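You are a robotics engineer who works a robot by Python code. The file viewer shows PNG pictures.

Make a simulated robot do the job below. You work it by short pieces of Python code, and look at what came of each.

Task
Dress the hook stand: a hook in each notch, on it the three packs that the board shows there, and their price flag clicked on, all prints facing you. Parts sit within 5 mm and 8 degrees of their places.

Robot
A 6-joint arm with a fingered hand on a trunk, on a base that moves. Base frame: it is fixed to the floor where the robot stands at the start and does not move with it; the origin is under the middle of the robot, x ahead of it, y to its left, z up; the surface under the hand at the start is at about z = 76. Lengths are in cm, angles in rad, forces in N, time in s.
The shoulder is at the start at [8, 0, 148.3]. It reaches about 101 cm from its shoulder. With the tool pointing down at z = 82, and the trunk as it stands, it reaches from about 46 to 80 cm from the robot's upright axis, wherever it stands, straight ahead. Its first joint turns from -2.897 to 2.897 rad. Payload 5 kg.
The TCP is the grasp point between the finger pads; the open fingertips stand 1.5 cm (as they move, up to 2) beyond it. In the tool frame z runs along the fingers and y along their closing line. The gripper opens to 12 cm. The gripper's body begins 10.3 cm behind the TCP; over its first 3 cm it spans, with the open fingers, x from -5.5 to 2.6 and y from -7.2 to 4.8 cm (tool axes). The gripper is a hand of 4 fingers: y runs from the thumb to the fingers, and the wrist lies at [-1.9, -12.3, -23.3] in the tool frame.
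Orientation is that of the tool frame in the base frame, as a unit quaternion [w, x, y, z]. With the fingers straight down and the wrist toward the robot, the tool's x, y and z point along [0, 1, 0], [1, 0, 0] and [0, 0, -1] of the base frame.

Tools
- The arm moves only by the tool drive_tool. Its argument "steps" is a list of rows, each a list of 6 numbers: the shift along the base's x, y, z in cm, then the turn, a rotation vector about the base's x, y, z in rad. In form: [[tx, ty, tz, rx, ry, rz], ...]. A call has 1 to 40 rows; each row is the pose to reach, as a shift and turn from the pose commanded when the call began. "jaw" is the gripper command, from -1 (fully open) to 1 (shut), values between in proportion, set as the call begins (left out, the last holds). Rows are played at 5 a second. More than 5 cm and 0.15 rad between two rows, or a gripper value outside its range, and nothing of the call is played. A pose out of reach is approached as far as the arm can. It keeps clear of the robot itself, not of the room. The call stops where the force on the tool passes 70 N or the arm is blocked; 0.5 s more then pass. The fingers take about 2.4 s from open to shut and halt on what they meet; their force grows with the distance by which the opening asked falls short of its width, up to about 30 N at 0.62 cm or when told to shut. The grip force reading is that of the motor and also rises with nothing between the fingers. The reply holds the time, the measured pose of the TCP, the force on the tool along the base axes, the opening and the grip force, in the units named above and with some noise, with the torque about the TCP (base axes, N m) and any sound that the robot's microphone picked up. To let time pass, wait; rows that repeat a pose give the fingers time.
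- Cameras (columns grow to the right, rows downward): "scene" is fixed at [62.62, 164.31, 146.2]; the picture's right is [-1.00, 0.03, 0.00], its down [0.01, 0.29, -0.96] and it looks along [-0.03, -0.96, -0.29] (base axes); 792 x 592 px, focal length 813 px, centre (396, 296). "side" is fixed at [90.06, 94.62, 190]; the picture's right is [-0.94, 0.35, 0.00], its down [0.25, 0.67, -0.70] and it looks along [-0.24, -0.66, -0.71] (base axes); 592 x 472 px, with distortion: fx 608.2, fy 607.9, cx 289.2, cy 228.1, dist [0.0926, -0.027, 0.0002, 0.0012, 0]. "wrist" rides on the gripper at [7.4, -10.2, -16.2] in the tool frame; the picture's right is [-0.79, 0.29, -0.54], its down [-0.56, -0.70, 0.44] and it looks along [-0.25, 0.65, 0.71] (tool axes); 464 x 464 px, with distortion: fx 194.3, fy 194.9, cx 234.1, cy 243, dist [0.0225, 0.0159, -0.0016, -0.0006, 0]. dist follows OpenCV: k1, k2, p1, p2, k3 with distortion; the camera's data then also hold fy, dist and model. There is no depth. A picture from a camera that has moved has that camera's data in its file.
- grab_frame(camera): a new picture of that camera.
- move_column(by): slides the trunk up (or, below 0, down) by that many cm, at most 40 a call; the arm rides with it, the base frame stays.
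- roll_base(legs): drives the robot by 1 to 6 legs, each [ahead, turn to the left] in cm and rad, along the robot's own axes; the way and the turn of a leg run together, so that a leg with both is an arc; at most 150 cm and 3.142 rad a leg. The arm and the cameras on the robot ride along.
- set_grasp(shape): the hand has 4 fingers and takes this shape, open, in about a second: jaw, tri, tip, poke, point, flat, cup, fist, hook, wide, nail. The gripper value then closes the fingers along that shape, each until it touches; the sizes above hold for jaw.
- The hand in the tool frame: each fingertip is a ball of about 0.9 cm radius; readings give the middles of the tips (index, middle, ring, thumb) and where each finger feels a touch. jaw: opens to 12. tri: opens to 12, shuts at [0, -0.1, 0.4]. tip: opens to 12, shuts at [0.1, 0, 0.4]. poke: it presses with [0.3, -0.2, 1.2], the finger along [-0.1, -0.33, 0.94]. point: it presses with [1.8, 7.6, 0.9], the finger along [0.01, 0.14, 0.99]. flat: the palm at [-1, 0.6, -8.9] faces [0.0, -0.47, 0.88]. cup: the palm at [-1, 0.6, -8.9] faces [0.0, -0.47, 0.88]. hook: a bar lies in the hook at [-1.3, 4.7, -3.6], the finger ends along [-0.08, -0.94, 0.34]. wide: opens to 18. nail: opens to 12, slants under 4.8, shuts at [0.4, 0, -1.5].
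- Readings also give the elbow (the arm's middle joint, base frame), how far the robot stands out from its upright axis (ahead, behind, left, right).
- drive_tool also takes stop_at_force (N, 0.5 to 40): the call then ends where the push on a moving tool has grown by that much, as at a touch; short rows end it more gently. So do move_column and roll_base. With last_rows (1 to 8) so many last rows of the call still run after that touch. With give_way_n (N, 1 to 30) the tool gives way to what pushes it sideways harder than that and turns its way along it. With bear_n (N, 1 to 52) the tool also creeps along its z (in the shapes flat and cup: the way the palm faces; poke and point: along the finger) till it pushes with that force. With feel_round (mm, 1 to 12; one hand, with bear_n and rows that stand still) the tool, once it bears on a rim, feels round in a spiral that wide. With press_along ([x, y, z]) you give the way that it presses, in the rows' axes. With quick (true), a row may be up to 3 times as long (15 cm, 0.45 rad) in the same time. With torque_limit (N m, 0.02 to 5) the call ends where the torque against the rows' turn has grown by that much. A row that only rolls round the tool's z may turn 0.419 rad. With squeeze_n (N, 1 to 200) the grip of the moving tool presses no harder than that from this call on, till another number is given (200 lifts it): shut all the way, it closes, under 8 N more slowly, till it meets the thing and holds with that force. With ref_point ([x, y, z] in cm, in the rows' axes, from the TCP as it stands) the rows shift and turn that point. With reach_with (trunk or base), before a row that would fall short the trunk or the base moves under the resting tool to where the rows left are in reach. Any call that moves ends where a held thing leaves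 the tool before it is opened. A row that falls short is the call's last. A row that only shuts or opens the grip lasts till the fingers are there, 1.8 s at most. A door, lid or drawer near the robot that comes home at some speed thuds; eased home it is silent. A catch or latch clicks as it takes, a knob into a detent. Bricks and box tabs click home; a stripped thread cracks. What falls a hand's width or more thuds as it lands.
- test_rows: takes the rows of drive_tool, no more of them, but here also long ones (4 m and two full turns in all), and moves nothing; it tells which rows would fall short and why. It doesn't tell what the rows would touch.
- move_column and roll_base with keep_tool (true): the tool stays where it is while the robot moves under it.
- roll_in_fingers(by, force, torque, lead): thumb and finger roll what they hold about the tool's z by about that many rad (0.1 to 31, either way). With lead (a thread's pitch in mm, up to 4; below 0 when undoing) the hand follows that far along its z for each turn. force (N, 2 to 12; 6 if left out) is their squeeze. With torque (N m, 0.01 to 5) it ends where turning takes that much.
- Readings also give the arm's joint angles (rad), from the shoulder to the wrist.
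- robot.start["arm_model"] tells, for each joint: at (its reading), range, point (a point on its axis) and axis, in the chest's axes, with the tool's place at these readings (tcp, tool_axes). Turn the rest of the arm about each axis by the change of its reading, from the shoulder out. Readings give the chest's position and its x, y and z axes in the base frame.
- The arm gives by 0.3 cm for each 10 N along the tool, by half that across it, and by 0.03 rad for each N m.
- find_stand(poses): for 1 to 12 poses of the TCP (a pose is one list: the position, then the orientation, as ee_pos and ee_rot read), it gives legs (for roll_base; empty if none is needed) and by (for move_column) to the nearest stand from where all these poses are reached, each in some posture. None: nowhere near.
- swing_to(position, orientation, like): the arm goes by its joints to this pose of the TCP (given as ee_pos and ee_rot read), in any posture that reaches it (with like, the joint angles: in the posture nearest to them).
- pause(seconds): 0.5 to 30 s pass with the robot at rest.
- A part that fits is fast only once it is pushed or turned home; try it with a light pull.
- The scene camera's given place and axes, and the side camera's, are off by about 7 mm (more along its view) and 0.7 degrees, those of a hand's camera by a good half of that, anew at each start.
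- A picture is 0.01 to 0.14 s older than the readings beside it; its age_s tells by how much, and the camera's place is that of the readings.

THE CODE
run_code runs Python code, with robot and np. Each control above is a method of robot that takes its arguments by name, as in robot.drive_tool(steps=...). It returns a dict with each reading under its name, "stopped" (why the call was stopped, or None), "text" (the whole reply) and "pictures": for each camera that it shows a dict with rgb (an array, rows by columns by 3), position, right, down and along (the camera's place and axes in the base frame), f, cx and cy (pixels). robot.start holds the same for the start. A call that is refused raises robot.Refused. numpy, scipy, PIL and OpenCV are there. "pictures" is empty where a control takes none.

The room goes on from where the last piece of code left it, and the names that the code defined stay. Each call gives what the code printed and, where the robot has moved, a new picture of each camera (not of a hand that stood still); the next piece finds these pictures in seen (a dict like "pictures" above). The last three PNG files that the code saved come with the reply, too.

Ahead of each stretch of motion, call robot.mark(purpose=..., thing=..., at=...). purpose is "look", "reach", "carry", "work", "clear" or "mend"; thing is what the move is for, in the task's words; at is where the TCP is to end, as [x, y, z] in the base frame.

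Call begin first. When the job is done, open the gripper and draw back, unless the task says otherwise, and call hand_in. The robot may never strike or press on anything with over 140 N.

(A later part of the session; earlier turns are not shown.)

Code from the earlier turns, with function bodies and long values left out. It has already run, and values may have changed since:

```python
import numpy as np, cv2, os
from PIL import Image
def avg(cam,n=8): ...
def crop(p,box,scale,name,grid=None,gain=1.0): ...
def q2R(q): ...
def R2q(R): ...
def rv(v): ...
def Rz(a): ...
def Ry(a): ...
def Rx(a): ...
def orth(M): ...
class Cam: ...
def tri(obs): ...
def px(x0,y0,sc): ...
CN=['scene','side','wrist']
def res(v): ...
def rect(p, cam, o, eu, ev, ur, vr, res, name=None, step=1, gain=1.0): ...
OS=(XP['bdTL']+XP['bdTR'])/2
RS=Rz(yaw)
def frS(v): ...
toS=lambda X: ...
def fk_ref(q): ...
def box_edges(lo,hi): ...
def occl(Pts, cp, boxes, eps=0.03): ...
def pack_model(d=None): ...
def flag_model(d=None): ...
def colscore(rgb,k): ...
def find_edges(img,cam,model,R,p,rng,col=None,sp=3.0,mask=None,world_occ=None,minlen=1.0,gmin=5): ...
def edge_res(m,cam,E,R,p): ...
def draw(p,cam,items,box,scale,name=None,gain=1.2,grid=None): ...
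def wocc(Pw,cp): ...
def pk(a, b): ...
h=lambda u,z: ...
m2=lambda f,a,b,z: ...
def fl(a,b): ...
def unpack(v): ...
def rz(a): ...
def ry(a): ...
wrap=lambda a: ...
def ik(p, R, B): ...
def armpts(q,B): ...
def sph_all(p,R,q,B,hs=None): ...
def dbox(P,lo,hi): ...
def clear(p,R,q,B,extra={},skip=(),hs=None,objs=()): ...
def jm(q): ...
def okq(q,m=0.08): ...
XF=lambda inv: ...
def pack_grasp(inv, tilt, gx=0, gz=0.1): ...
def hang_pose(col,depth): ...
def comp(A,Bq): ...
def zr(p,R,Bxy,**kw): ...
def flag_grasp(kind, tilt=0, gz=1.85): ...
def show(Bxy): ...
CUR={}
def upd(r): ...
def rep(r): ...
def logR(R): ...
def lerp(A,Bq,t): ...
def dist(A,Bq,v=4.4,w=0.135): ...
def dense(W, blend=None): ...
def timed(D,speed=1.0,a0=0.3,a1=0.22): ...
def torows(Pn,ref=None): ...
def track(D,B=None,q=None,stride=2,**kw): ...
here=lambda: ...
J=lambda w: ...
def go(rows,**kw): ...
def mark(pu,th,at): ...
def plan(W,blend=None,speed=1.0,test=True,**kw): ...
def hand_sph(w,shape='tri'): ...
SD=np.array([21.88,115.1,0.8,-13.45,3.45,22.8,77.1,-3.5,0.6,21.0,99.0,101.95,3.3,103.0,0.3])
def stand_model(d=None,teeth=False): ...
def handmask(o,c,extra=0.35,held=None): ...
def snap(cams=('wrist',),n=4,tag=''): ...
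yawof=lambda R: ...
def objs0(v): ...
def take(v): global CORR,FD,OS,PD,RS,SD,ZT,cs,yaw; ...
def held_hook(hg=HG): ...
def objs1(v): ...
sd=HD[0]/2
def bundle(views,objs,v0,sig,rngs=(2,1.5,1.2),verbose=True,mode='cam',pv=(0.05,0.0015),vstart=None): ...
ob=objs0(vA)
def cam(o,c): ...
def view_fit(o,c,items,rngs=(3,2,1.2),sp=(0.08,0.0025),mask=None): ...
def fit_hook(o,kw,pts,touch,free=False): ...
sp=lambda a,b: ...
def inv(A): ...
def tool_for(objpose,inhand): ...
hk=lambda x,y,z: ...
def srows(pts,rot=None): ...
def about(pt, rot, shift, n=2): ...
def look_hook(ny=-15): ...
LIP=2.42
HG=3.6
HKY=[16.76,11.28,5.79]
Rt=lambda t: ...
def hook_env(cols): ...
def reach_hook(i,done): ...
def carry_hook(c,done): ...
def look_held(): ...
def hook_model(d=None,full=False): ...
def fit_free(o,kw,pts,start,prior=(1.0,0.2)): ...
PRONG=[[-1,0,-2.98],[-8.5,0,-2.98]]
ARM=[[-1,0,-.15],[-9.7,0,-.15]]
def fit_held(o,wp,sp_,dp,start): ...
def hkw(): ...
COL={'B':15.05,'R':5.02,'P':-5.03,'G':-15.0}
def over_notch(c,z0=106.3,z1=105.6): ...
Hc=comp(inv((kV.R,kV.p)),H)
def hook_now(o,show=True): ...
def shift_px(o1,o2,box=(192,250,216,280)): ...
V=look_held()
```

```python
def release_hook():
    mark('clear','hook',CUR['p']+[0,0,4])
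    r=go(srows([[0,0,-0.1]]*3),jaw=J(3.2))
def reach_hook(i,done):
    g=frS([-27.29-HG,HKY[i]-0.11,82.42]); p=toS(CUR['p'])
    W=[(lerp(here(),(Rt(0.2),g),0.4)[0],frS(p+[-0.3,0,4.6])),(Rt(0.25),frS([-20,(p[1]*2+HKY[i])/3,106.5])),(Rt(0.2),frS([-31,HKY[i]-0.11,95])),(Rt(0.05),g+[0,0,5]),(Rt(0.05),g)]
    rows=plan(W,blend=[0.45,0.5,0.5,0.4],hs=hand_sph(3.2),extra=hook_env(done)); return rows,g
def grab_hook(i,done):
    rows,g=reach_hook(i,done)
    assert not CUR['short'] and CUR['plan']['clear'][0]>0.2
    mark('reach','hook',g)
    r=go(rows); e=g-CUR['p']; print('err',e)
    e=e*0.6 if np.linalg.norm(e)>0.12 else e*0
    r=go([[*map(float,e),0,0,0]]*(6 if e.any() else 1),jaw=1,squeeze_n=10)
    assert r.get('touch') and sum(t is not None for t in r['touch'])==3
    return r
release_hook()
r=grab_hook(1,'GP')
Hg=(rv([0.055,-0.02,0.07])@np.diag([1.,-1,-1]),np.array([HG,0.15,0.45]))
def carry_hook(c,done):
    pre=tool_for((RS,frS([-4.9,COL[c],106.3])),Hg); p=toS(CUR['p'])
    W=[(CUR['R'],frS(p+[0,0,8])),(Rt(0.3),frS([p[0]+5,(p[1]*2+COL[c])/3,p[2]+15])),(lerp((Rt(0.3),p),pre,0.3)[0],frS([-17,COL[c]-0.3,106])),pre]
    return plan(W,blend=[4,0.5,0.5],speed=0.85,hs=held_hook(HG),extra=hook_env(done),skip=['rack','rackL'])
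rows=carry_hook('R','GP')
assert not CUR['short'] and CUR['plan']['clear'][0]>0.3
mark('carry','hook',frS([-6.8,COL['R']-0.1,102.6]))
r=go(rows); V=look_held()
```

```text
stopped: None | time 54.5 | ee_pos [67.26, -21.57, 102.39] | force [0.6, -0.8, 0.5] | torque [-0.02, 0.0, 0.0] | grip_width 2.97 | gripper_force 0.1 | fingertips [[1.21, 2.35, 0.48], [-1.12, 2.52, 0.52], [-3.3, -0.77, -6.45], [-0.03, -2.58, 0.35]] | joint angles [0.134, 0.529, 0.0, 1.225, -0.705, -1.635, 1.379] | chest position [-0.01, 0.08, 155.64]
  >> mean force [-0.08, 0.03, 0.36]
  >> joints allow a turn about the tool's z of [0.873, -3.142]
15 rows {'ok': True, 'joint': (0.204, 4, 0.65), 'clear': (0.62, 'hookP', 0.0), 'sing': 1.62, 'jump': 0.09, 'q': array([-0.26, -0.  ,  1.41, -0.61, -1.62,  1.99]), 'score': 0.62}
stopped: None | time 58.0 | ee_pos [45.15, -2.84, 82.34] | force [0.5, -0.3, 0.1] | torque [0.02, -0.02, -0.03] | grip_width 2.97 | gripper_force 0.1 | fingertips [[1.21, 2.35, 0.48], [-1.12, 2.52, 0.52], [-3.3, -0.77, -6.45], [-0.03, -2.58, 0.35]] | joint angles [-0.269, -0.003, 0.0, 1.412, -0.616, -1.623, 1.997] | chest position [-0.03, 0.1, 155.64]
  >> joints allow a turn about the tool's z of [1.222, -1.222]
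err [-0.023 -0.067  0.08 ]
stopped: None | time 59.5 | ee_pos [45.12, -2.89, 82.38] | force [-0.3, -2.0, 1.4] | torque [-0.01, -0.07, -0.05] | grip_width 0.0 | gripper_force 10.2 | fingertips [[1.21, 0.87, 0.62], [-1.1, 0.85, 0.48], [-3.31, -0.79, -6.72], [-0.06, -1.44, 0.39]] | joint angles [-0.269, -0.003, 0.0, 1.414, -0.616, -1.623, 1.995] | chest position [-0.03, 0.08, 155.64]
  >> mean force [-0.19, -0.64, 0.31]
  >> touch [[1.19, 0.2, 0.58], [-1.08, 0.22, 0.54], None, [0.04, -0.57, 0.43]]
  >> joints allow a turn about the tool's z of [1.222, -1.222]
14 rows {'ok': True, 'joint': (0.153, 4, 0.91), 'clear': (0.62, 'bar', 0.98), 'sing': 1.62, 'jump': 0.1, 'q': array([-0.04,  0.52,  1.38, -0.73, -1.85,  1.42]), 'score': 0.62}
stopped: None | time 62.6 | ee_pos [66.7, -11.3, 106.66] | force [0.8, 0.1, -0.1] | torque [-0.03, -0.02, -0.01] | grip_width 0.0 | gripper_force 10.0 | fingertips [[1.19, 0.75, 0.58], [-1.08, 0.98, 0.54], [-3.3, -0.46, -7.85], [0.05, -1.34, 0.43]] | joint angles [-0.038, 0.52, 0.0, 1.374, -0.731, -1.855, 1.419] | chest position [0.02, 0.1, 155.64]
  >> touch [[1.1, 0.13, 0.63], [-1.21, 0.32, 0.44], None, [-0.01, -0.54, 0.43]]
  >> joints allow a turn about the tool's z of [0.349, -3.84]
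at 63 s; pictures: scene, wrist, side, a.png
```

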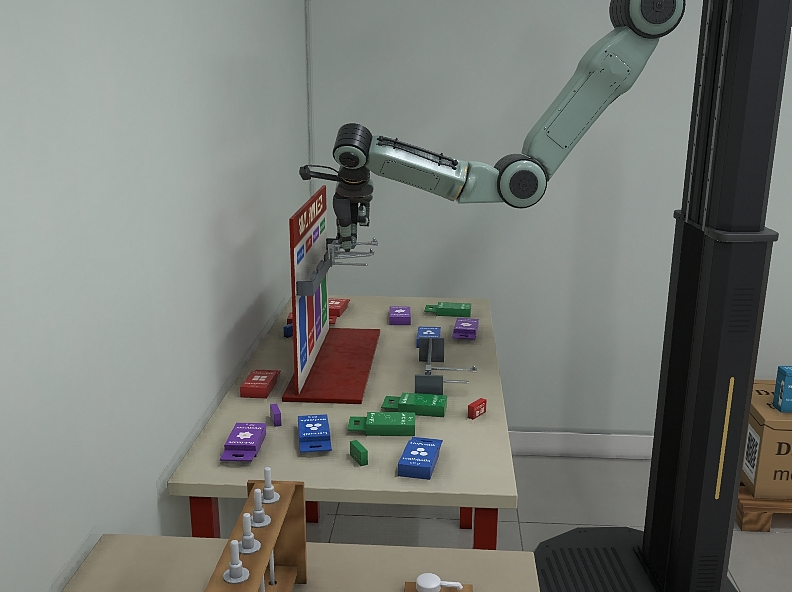

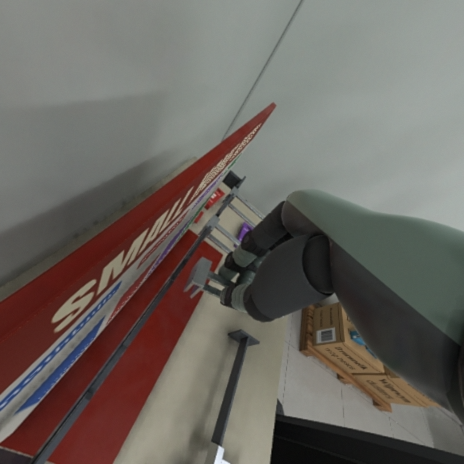

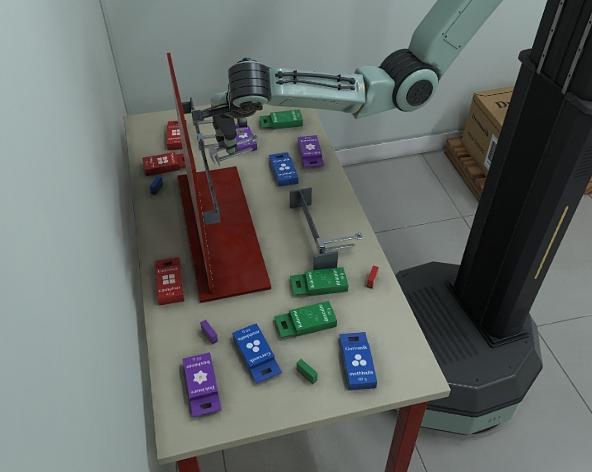

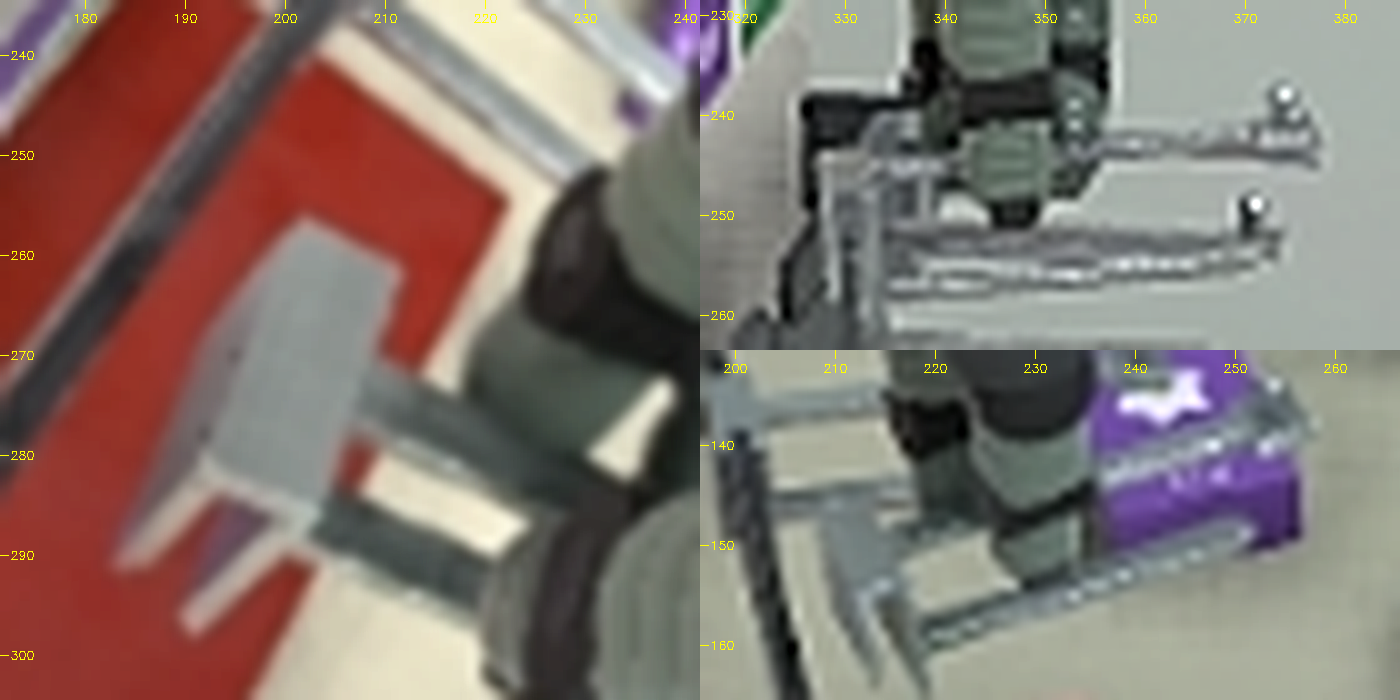

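```python
def fit_held(o,wp,sp_,dp,start):
    global Hc
    w=px(172,235,10); s=lambda X,Y:px(*o['o_s'],10)(X-700,Y); d=lambda X,Y:px(*o['o_d'],10)(X-700,Y-350)
    k=view_fit(o,'wrist',[ob[k] for k in ['S']])
    P_=[[sd,-1.5,0],[-sd,-1.5,0],[sd,1.5,0],[-sd,1.5,0],[sd-.12,1.5,-LIP],[-sd+.12,1.5,-3.43]]
    pts=[('wrist',X,w(*u)) for X,u in zip(P_,wp) if u]+[('scene',X,s(*u)) for X,u in zip([PRONG,PRONG,ARM,[-9.72,0,-.15]],sp_) if u]+[('side',X,d(*u)) for X,u in zip([PRONG,PRONG,ARM,[-9.72,0,-.1]],dp) if u]
    H=fit_free(o,k,pts,start); it=[(hook_model(None,True),*H),(stand_model(None,True),RS,OS)]
    a=draw(o['wrist'],k,it,(172,235,242,305),8,None,1.7); b=draw(o['scene'],cam(o,'scene'),it,(*o['o_s'],o['o_s'][0]+70,o['o_s'][1]+35),8,None,1.3); c=draw(o['side'],cam(o,'side'),it,(*o['o_d'],o['o_d'][0]+70,o['o_d'][1]+35),8,None,1.3)
    Image.fromarray(np.hstack([a,np.vstack([b,c])])).save('a.png'); Hh=comp(inv(o['pose']),H); Hc=comp(inv((k.R,k.p)),H); print('in hand',Hh[1],logR(Hh[0]@np.diag([1.,-1,-1]))); return H,Hh
H,Hh=fit_held(V,[(305,213),(405,268),(205,458),(311,514),(122,566),(188,630)],[(1150,264),(900,288),(890,168),(1285,137)],[(1235,537),(935,635),(1130,470),(1282,425)],[-4.9,5,106.2])
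```

```text
view [-0.062  0.01   0.173 -0.    -0.002  0.001] med 0.18 264
res [-0.6  1.2  0.2  1.  -1.2  0.   1.   0.1  1.7 -2.  -0.4 -0.2 -1.2 -0.5  1.1 -0.6 -1.3 -1.3  0.5  0.4 -1.4 -0.5]
pose [ -4.936   5.71  106.068] [0.004 0.079 0.13 ] sd [0.031 0.052 0.072 0.019 0.016 0.018]
in hand [ 3.654 -0.409  0.604] [ 0.059 -0.086 -0.062]
at 63 s; pictures: a.png
```

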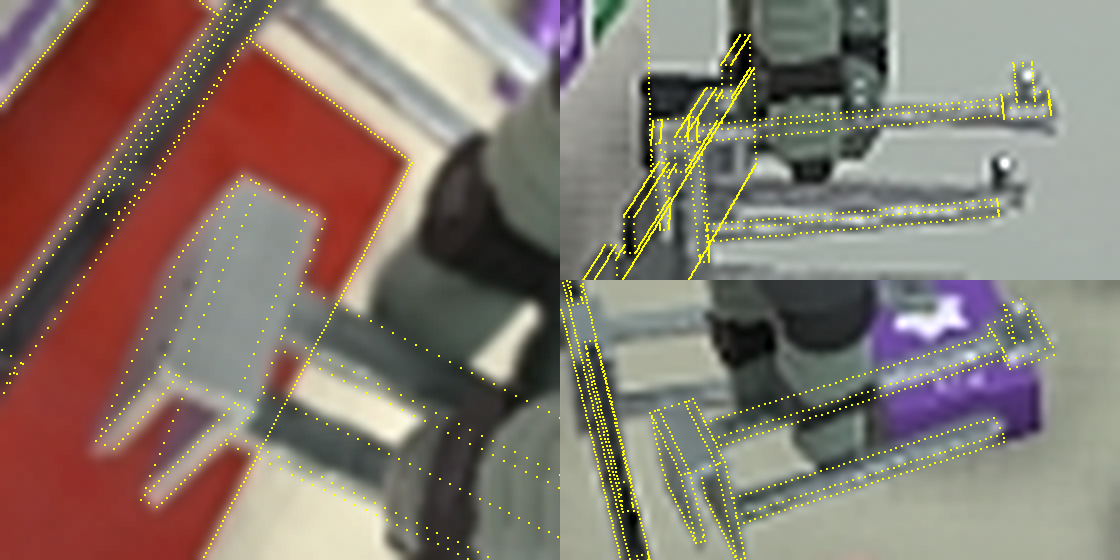

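```python
def over_notch(c,z0=106.3,z1=105.6,x=-3.29):
    ny=COL[c]; hk=lambda x,z:tool_for((RS,frS([x,ny,z])),Hh)
    rows=plan([hk(x,z0),hk(x,z1)],blend=[0.3],speed=0.3,hs=hand_sph(1))
    assert not CUR['short']
    r=go(rows+[rows[-1]]); hkw(); return r
def hook_now(o,show=True):
    k=view_fit(o,'wrist',[ob[k] for k in ['S']],sp=(0.06,0.002)); Hn=comp((k.R,k.p),Hc); print('hook by camera',toS(Hn[1]),logR(RS.T@Hn[0]))
    if show:
        it=[(hook_model(None,True),*Hn),(stand_model(None,True),RS,OS)]
        a=crop(o['wrist'],(160,240,225,320),8,None,10,2.0); b=draw(o['wrist'],k,it,(160,240,225,320),8,None,2.0); Image.fromarray(np.hstack([a,b])).save('a.png')
    return Hn
SD[12]=3.3; SD[14]=0.5
r=over_notch('R',z0=106.4)
V=snap(CN,5,'over R'); Hn=hook_now(V)
```

```text
6 rows {'ok': True, 'joint': (0.154, 4, 0.0), 'clear': (2.52, 'bar', 0.92), 'sing': 1.83, 'jump': 0.06, 'q': array([-0.04,  0.56,  1.28, -0.73, -1.83,  1.61]), 'score': 1.0266666666666666}
stopped: None | time 64.2 | ee_pos [68.15, -11.85, 105.9] | force [0.2, 0.4, -0.8] | torque [0.01, -0.01, 0.02] | grip_width 0.0 | gripper_force 10.2 | fingertips [[1.19, 0.75, 0.58], [-1.08, 0.98, 0.54], [-3.3, -0.46, -7.85], [0.05, -1.34, 0.43]] | joint angles [-0.04, 0.559, 0.0, 1.274, -0.738, -1.836, 1.613] | chest position [-0.01, 0.1, 155.64]
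  >> touch [[1.12, 0.08, 0.61], [-1.15, 0.37, 0.43], None, [-0.07, -0.64, 0.39]]
  >> joints allow a turn about the tool's z of [0.524, -4.189]
hook [ -3.349   4.823 105.601] [-0.007 -0.001 -0.002]
view [-0.001  0.028  0.062  0.001 -0.002  0.001] med 0.17 235
hook by camera [ -3.323   5.014 105.529] [-0.004 -0.    -0.004]
at 64 s; pictures: scene, wrist, side, a.png
```

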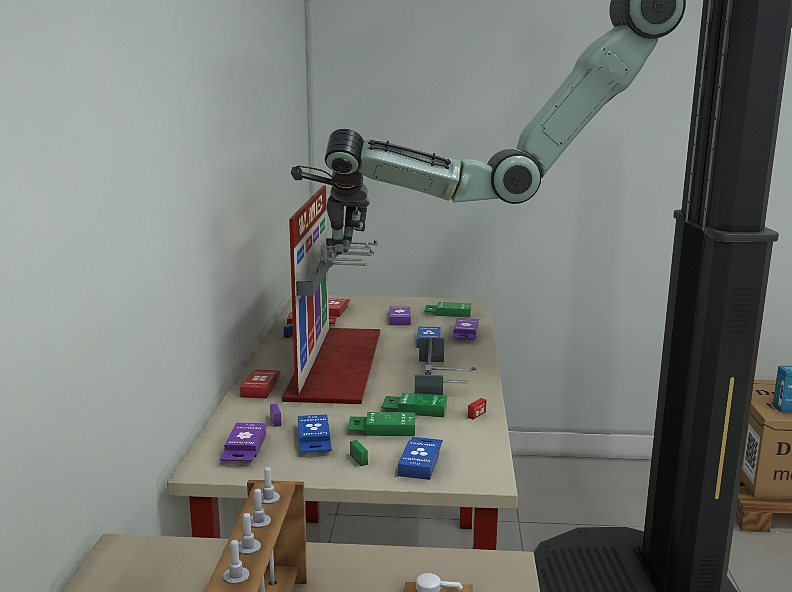

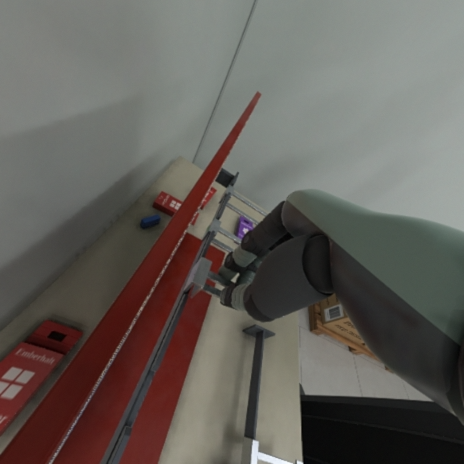

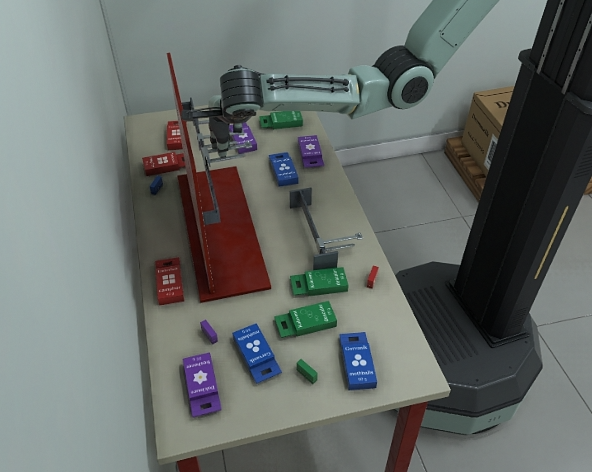

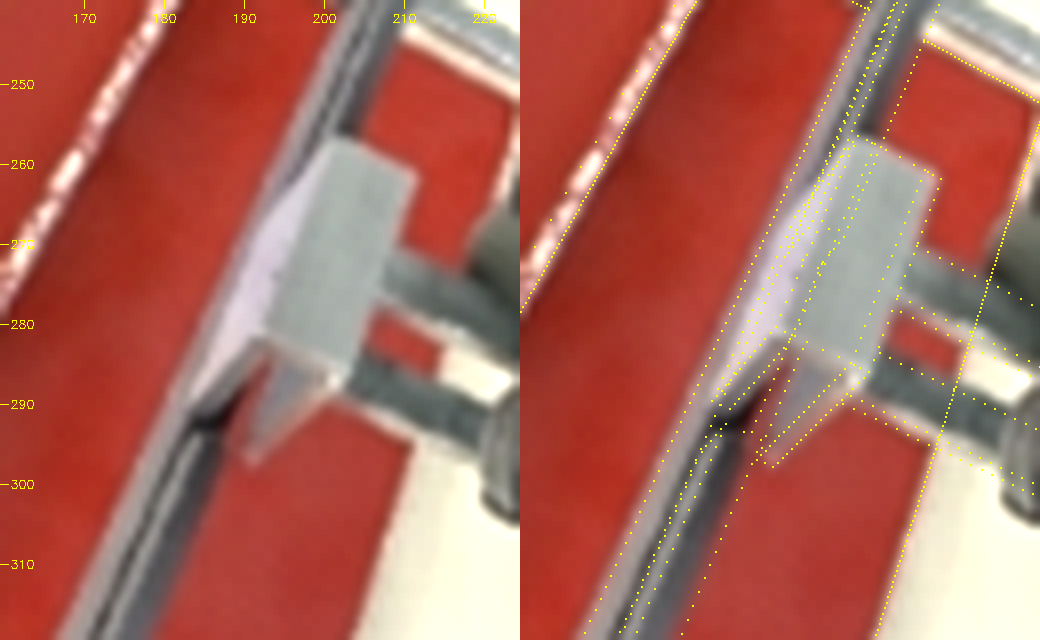

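```python
r=go(srows([[0.08,0.04,-0.05]]+[[0.09,0.04,-z] for z in (0.3,0.65,1.0,1.3,1.55,1.7,1.7,1.7)]),stop_at_force=5); hkw()
V=snap(CN,5,'R engaged'); Hn=hook_now(V)
```

```text
stopped: None | time 66.2 | ee_pos [68.46, -11.72, 104.16] | force [-0.2, -0.5, -0.4] | torque [0.0, 0.04, -0.04] | grip_width 0.0 | gripper_force 9.8 | fingertips [[1.19, 0.75, 0.58], [-1.08, 0.98, 0.54], [-3.3, -0.46, -7.85], [0.05, -1.34, 0.43]] | joint angles [-0.04, 0.555, 0.0, 1.229, -0.73, -1.799, 1.646] | chest position [-0.01, 0.09, 155.64]
  >> mean force [-0.16, -0.13, -0.72]
  >> touch [[1.07, 0.12, 0.63], [-1.24, 0.34, 0.34], None, [-0.01, -0.59, 0.46]]
  >> joints allow a turn about the tool's z of [1.047, -4.014]
hook [ -3.054   4.986 103.854] [-0.003  0.001 -0.002]
view [-0.052  0.005  0.064 -0.001 -0.     0.   ] med 0.15 260
hook by camera [ -3.233   5.018 103.784] [-0.004  0.002 -0.004]
at 66 s; pictures: scene, wrist, side, a.png
```

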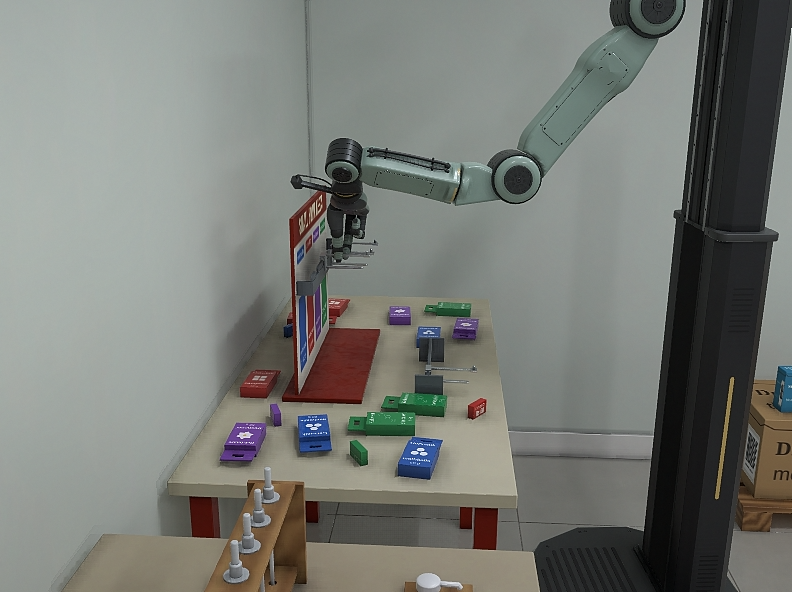

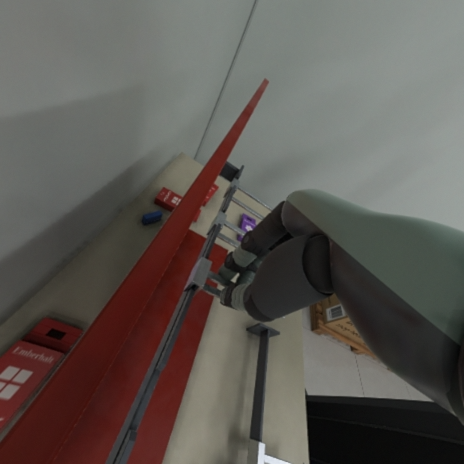

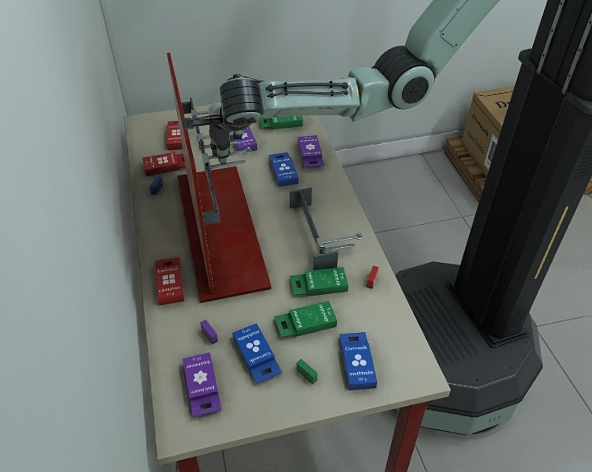

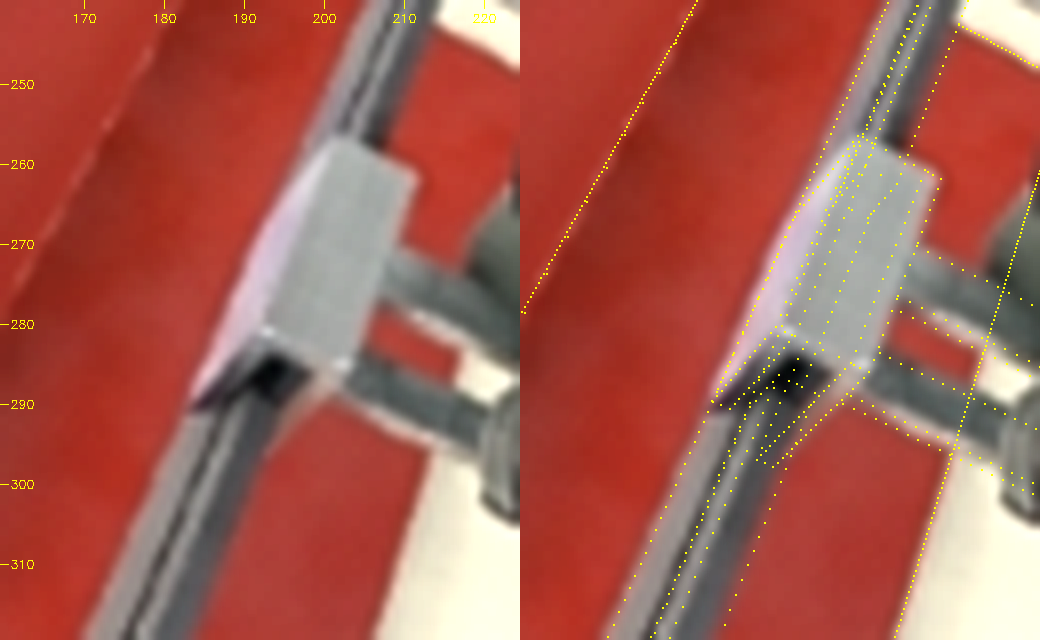

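```python
QUIET=True
def rep(r):
    keys=['time','ee_pos','force','mean force','grip_width','gripper_force','touch']
    print('stop:',(r['stopped'] or '')[:60],'|',' '.join('%s %s'%(k,r[k]) for k in keys if k in r),'| z_trunk',r.get('chest position',[0,0,0])[2])
    known=set(keys)|{'stopped','text','ee_rot','shape','elbow','trunk travel left (down, up)','robot x, y, heading','stands out','chest axes','pictures','torque','fingertips','joint angles','chest position',"joints allow a turn about the tool's z of"}
    for k in r:
        if k not in known and not k.startswith('stopped'): print('  >>',k,r[k])
    for l in r['text'].split('\n'):
        if l.split(':')[0] not in r: print('  ##',l)
def fuse(pred,gain):
    m=(CUR['R'],CUR['p']); CUR['raw']=m
    if np.linalg.norm(m[1]-pred[1])<0.45 and np.linalg.norm(logR(m[0].T@pred[0]))<0.03: CUR['R'],CUR['p']=lerp(pred,m,gain)
    else: print('  !! off the commanded pose by',m[1]-pred[1],logR(m[0]@pred[0].T))
def go(rows,**kw):
    assert len(rows)<=40
    R,p=here(); r=upd(robot.drive_tool(steps=rows,**kw)); rep(r); l=np.array(rows[-1])
    if not r['stopped'] and not any(k in kw for k in ('bear_n','give_way_n')):
        fuse((rv(l[3:])@R,p+l[:3]),0.2 if np.linalg.norm(l[:3])+20*np.linalg.norm(l[3:])<6 else 0.55)
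    return r
def column(by,**kw):
    R,p=here(); r=upd(robot.move_column(by=float(by),**kw)); rep(r)
    if not r['stopped']: fuse((R,p+[0,0,0 if kw.get('keep_tool') else by]),0.5)
    return r
CUR['p']=CUR['p']+RS@[-0.17,0,-0.03]
r=go(srows([[0,0,-z] for z in (0.2,0.5,0.85,1.2,1.45,1.6,1.68)]),stop_at_force=5); h=hkw()
assert abs(h[2]-102.15)<0.2
release_hook()
r=grab_hook(0,'GPR')
Hg=(rv([0.055,-0.06,0.0])@np.diag([1.,-1,-1]),np.array([HG,-0.1,0.55]))
rows=carry_hook('B','GPR')
assert not CUR['short'] and CUR['plan']['clear'][0]>0.3
mark('carry','hook',frS([-6.8,COL['B']-0.1,102.6]))
r=go(rows); V=look_held()
```

```text
stop:  | time 68.0 ee_pos [68.38, -11.85, 102.65] force [0.1, 0.5, -1.3] grip_width 0.0 gripper_force 10.2 touch [[1.04, 0.15, 0.61], [-1.15, 0.32, 0.36], None, [0.04, -0.64, 0.43]] | z_trunk 155.64
hook [ -3.203   4.957 102.186] [-0.003  0.    -0.003]
stop:  | time 70.0 ee_pos [68.46, -11.75, 102.41] force [0.1, 0.0, -0.4] mean force [-0.2, -0.54, 0.28] grip_width 3.39 gripper_force 0.0 | z_trunk 155.64
14 rows {'ok': False, 'joint': (0.102, 4, 0.46), 'clear': (-0.2, 'rackL', 0.99), 'sing': 1.68, 'jump': 0.08, 'q': array([-0.4 ,  0.06,  1.34, -0.58, -1.68,  2.11]), 'score': -0.2}
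Traceback (most recent call last):
  File "code61", line 28, in <module>
    r=grab_hook(0,'GPR')
  File "code57", line 10, in grab_hook
    assert not CUR['short'] and CUR['plan']['clear'][0]>0.2
           ^^^^^^^^^^^^^^^^^^^^^^^^^^^^^^^^^^^^^^^^^^^^^^^^
AssertionError
at 70 s; pictures: scene, wrist, side
```

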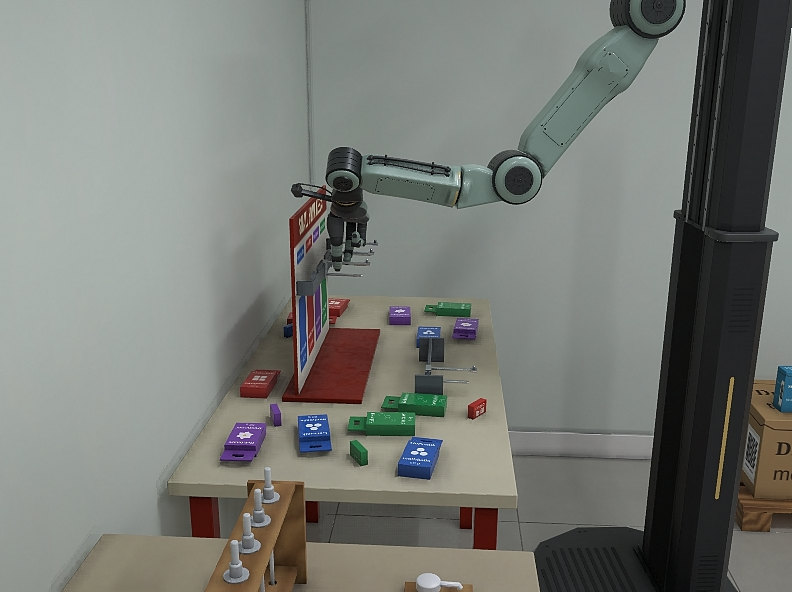

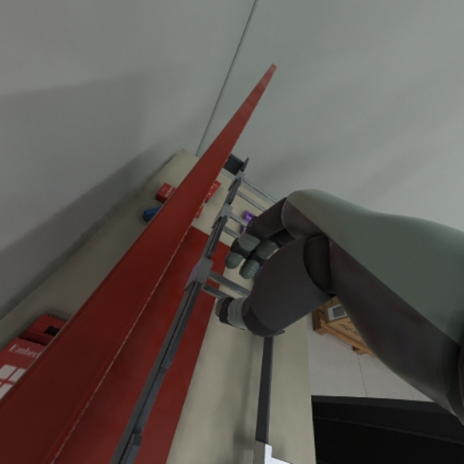

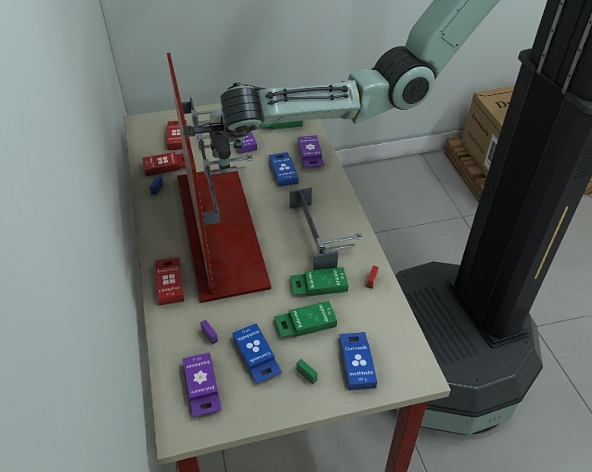

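```python
HG=3.9
def reach_hook(i,done,w=1.9):
    g=frS([-27.29-HG,HKY[i]-0.11,82.45]); p=toS(CUR['p'])
    W=[(lerp(here(),(Rt(0.2),g),0.4)[0],frS(p+[-0.3,0,4.6])),(Rt(0.3),frS([-20,(p[1]*2+HKY[i])/3,106.5])),(Rt(0.25),frS([-31,HKY[i]-0.11,95])),(Rt(0.05),g+[0,0,5]),(Rt(0.05),g)]
    rows=plan(W,blend=[0.45,0.5,0.5,0.4],hs=hand_sph(w),extra=hook_env(done[:-1])); return rows,g
rows,g=reach_hook(0,'GPR')
assert not CUR['short'] and CUR['plan']['clear'][0]>0.2
mark('reach','hook',g)
r=go(rows,jaw=J(1.9)); print('err',g-CUR['p'])
r=go([[0]*6],jaw=1,squeeze_n=10)
assert r.get('touch') and sum(t is not None for t in r['touch'])==3
Hg=(rv([0.055,-0.06,0.0])@np.diag([1.,-1,-1]),np.array([HG,-0.1,0.55]))
rows=carry_hook('B','GPR')
assert not CUR['short'] and CUR['plan']['clear'][0]>0.3
mark('carry','hook',frS([-7.1,COL['B']-0.1,102.6]))
r=go(rows); V=look_held()
```

```text
14 rows {'ok': True, 'joint': (0.137, 4, 0.38), 'clear': (0.5, 'rackL', 0.99), 'sing': 1.69, 'jump': 0.09, 'q': array([-0.4 ,  0.05,  1.35, -0.58, -1.69,  2.11]), 'score': 0.5}
stop:  | time 73.3 ee_pos [45.47, 2.39, 82.52] force [-1.0, -0.7, -0.1] grip_width 1.74 gripper_force 0.1 | z_trunk 155.64
err [-0.038  0.102 -0.038]
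stop:  | time 74.4 ee_pos [45.42, 2.44, 82.49] force [-0.1, -0.4, -0.5] mean force [0.09, 0.41, 0.15] grip_width 0.22 gripper_force 10.2 touch [[1.15, 0.24, 0.45], [-1.03, 0.26, 0.42], None, [0.02, -0.69, 0.36]] | z_trunk 155.64
13 rows {'ok': True, 'joint': (0.053, 4, 0.87), 'clear': (0.58, 'bar', 0.98), 'sing': 1.69, 'jump': 0.1, 'q': array([-0.21,  0.57,  1.28, -0.74, -1.94,  1.66]), 'score': 0.35333333333333333}
stop:  | time 77.4 ee_pos [67.61, -1.35, 106.7] force [-0.5, -0.7, -1.1] grip_width 0.06 gripper_force 10.1 touch [[1.07, 0.1, 0.48], [-1.1, 0.19, 0.43], None, [-0.02, -0.6, 0.38]] | z_trunk 155.64
at 77 s; pictures: scene, wrist, side, a.png
```

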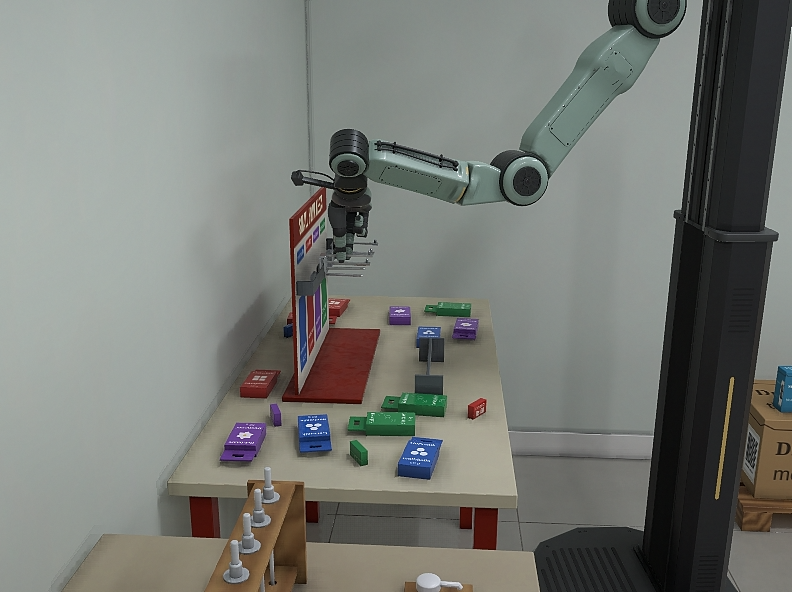

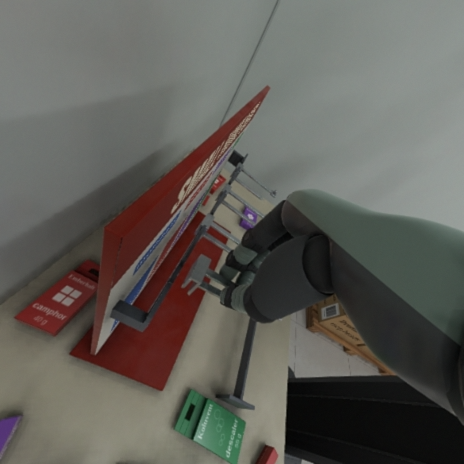

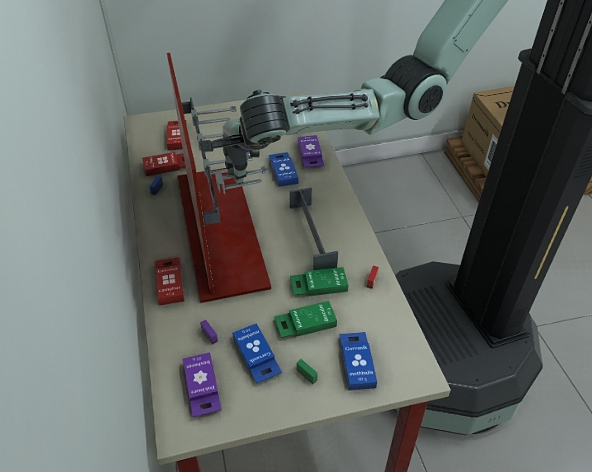

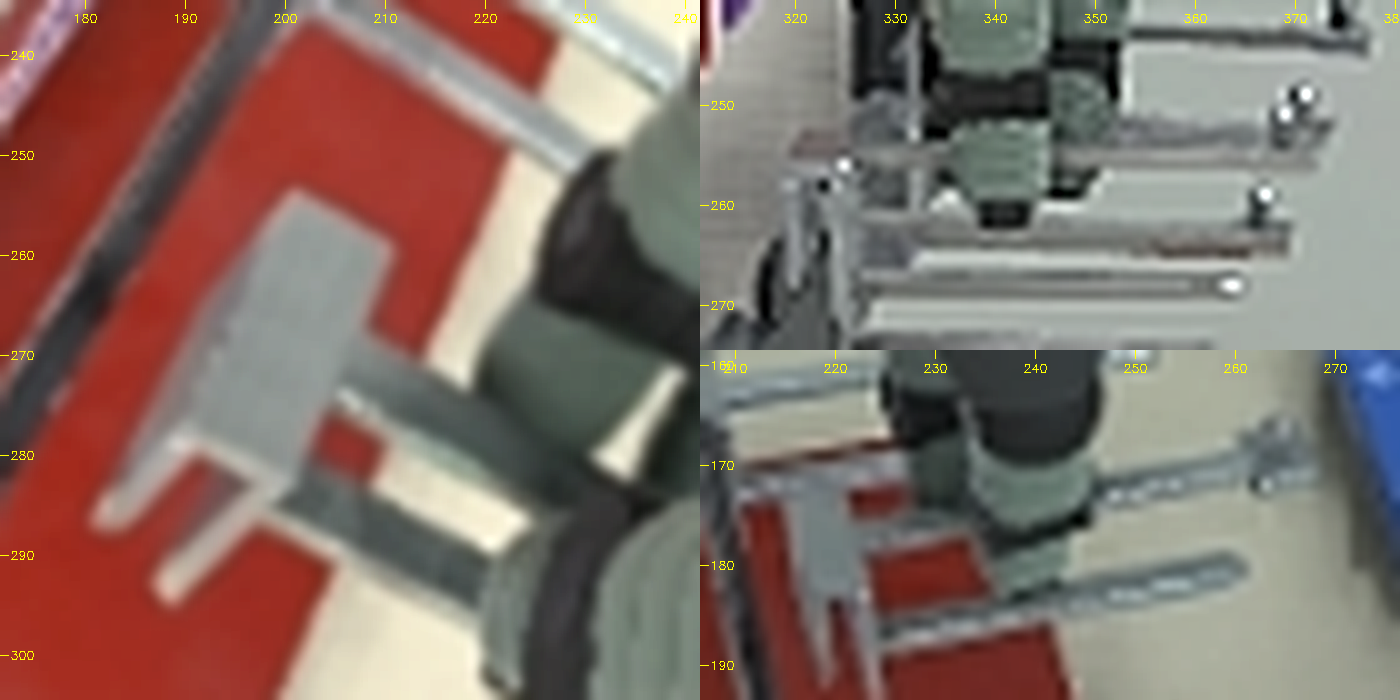

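```python
Vleft=V
H,Hh=fit_held(V,[(295,186),(396,244),(184,423),(286,481),(99,526),(162,600)],[(1200,285),(900,283),(900,157),(1285,155)],[(1225,572),(900,637),(1120,492),(1279,452)],[-4.9,15,106.2])
```

```text
view [-0.009  0.026  0.038  0.001 -0.002  0.001] med 0.17 318
res [-0.9  0.7 -0.5  0.7 -1.1 -0.3  1.7  0.3  1.8 -0.9 -0.  -0.2 -0.1 -0.6  1.1  0.  -0.2 -0.3  0.3  0.7 -0.1  1.1]
pose [ -4.846  15.445 106.276] [0.004 0.012 0.033] sd [0.03  0.055 0.079 0.018 0.012 0.015]
in hand [ 3.876 -0.452  0.603] [ 0.061 -0.072 -0.034]
at 77 s; pictures: a.png
```

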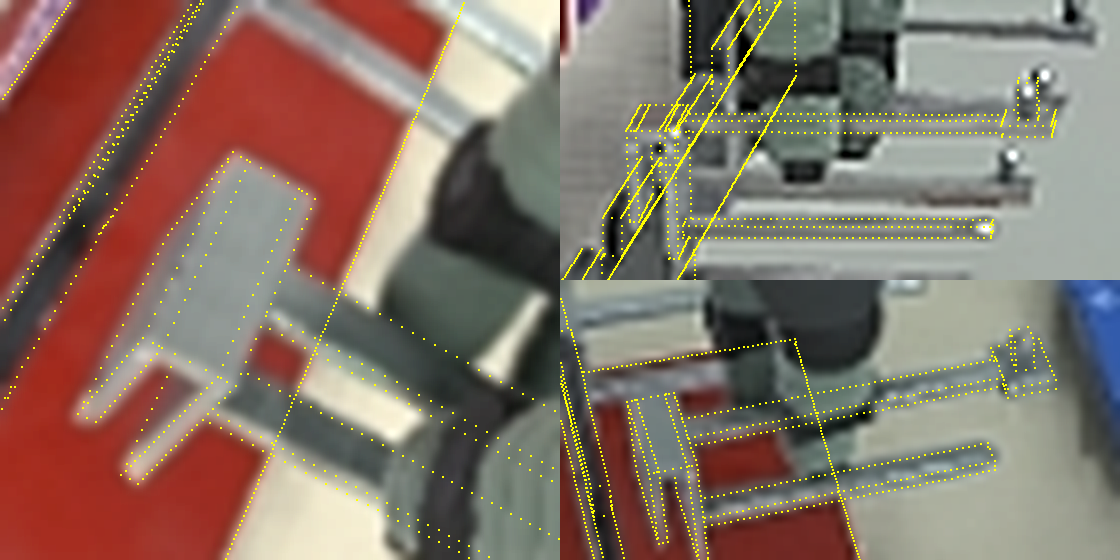

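```python
r=over_notch('B',z0=106.3,x=-3.25)
V=snap(CN,5,'over B'); Hn=hook_now(V)
```

```text
3 rows {'ok': True, 'joint': (0.069, 4, 0.0), 'clear': (2.64, 'bar', 0.91), 'sing': 1.9, 'jump': 0.06, 'q': array([-0.2 ,  0.61,  1.18, -0.73, -1.9 ,  1.73]), 'score': 0.4600000000000001}
stop:  | time 78.3 ee_pos [68.93, -1.72, 105.86] force [-0.1, -0.4, -0.6] grip_width 0.05 gripper_force 10.5 touch [[1.12, 0.15, 0.45], [-1.08, 0.24, 0.37], None, [0.07, -0.52, 0.46]] | z_trunk 155.56
hook [ -3.284  15.067 105.582] [0. 0. 0.]
view [-0.018  0.    -0.007  0.002  0.001  0.002] med 0.17 332
hook by camera [ -3.372  15.016 105.508] [0.003 0.004 0.002]
at 78 s; pictures: scene, wrist, side, a.png
```

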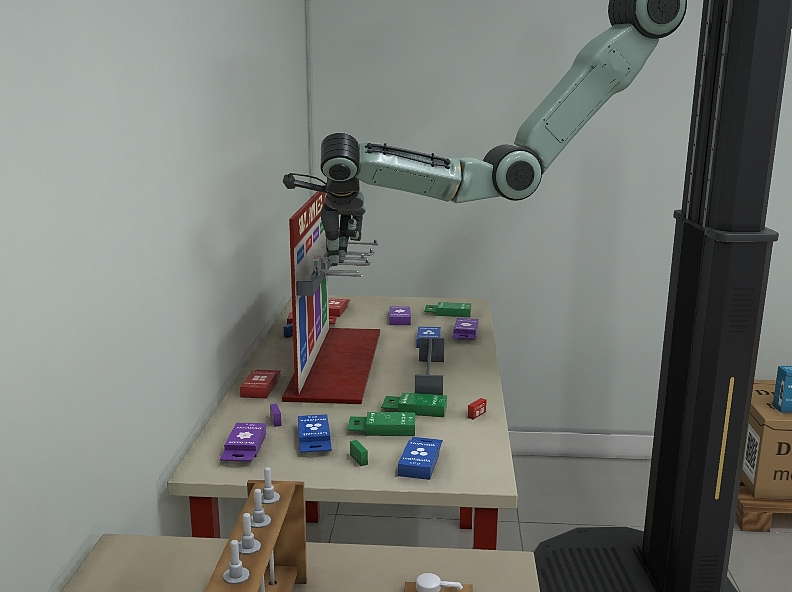

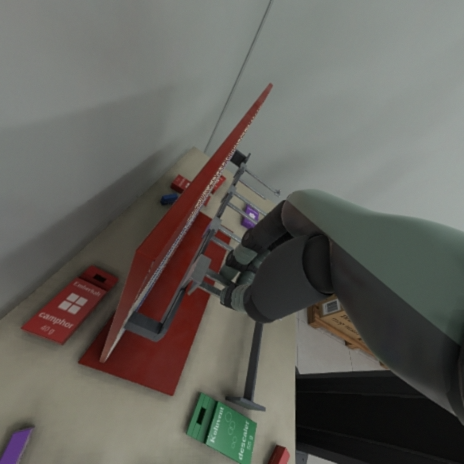

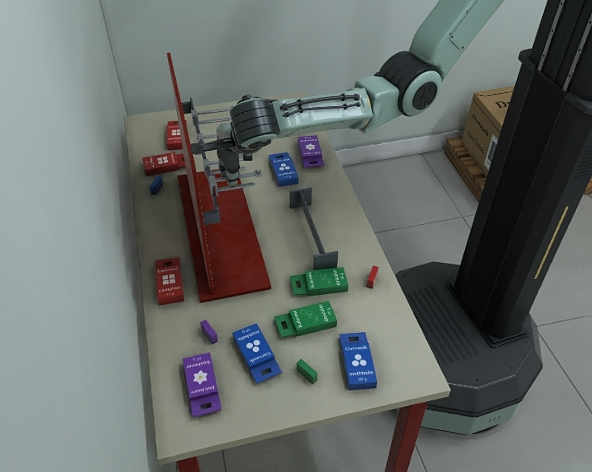

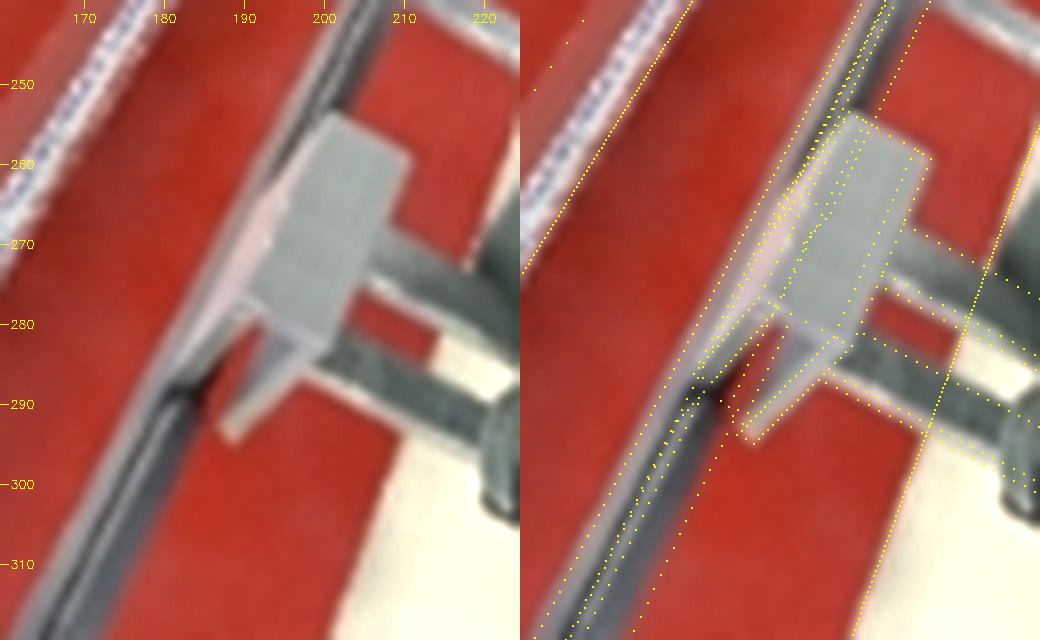

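```python
r=go(srows([[0.14,0.02,-0.02]]+[[0.16,0.02,-z] for z in (0.25,0.6,0.95,1.3,1.55,1.7,1.7,1.7)]),stop_at_force=5); hkw()
V=snap(CN,5,'B engaged'); Hn=hook_now(V)
```

```text
stop:  | time 80.3 ee_pos [69.25, -1.76, 104.14] force [-0.1, 0.0, -1.0] mean force [-0.02, -0.25, -0.5] grip_width 0.0 gripper_force 10.2 touch [[1.12, 0.23, 0.55], [-1.2, 0.2, 0.49], None, [-0.03, -0.6, 0.37]] | z_trunk 155.56
hook [ -3.119  15.095 103.864] [0.    0.    0.001]
view [-0.048  0.024 -0.007  0.001  0.001  0.001] med 0.17 315
hook by camera [ -3.17   14.962 103.801] [0.003 0.004 0.002]
at 80 s; pictures: scene, wrist, side, a.png
```

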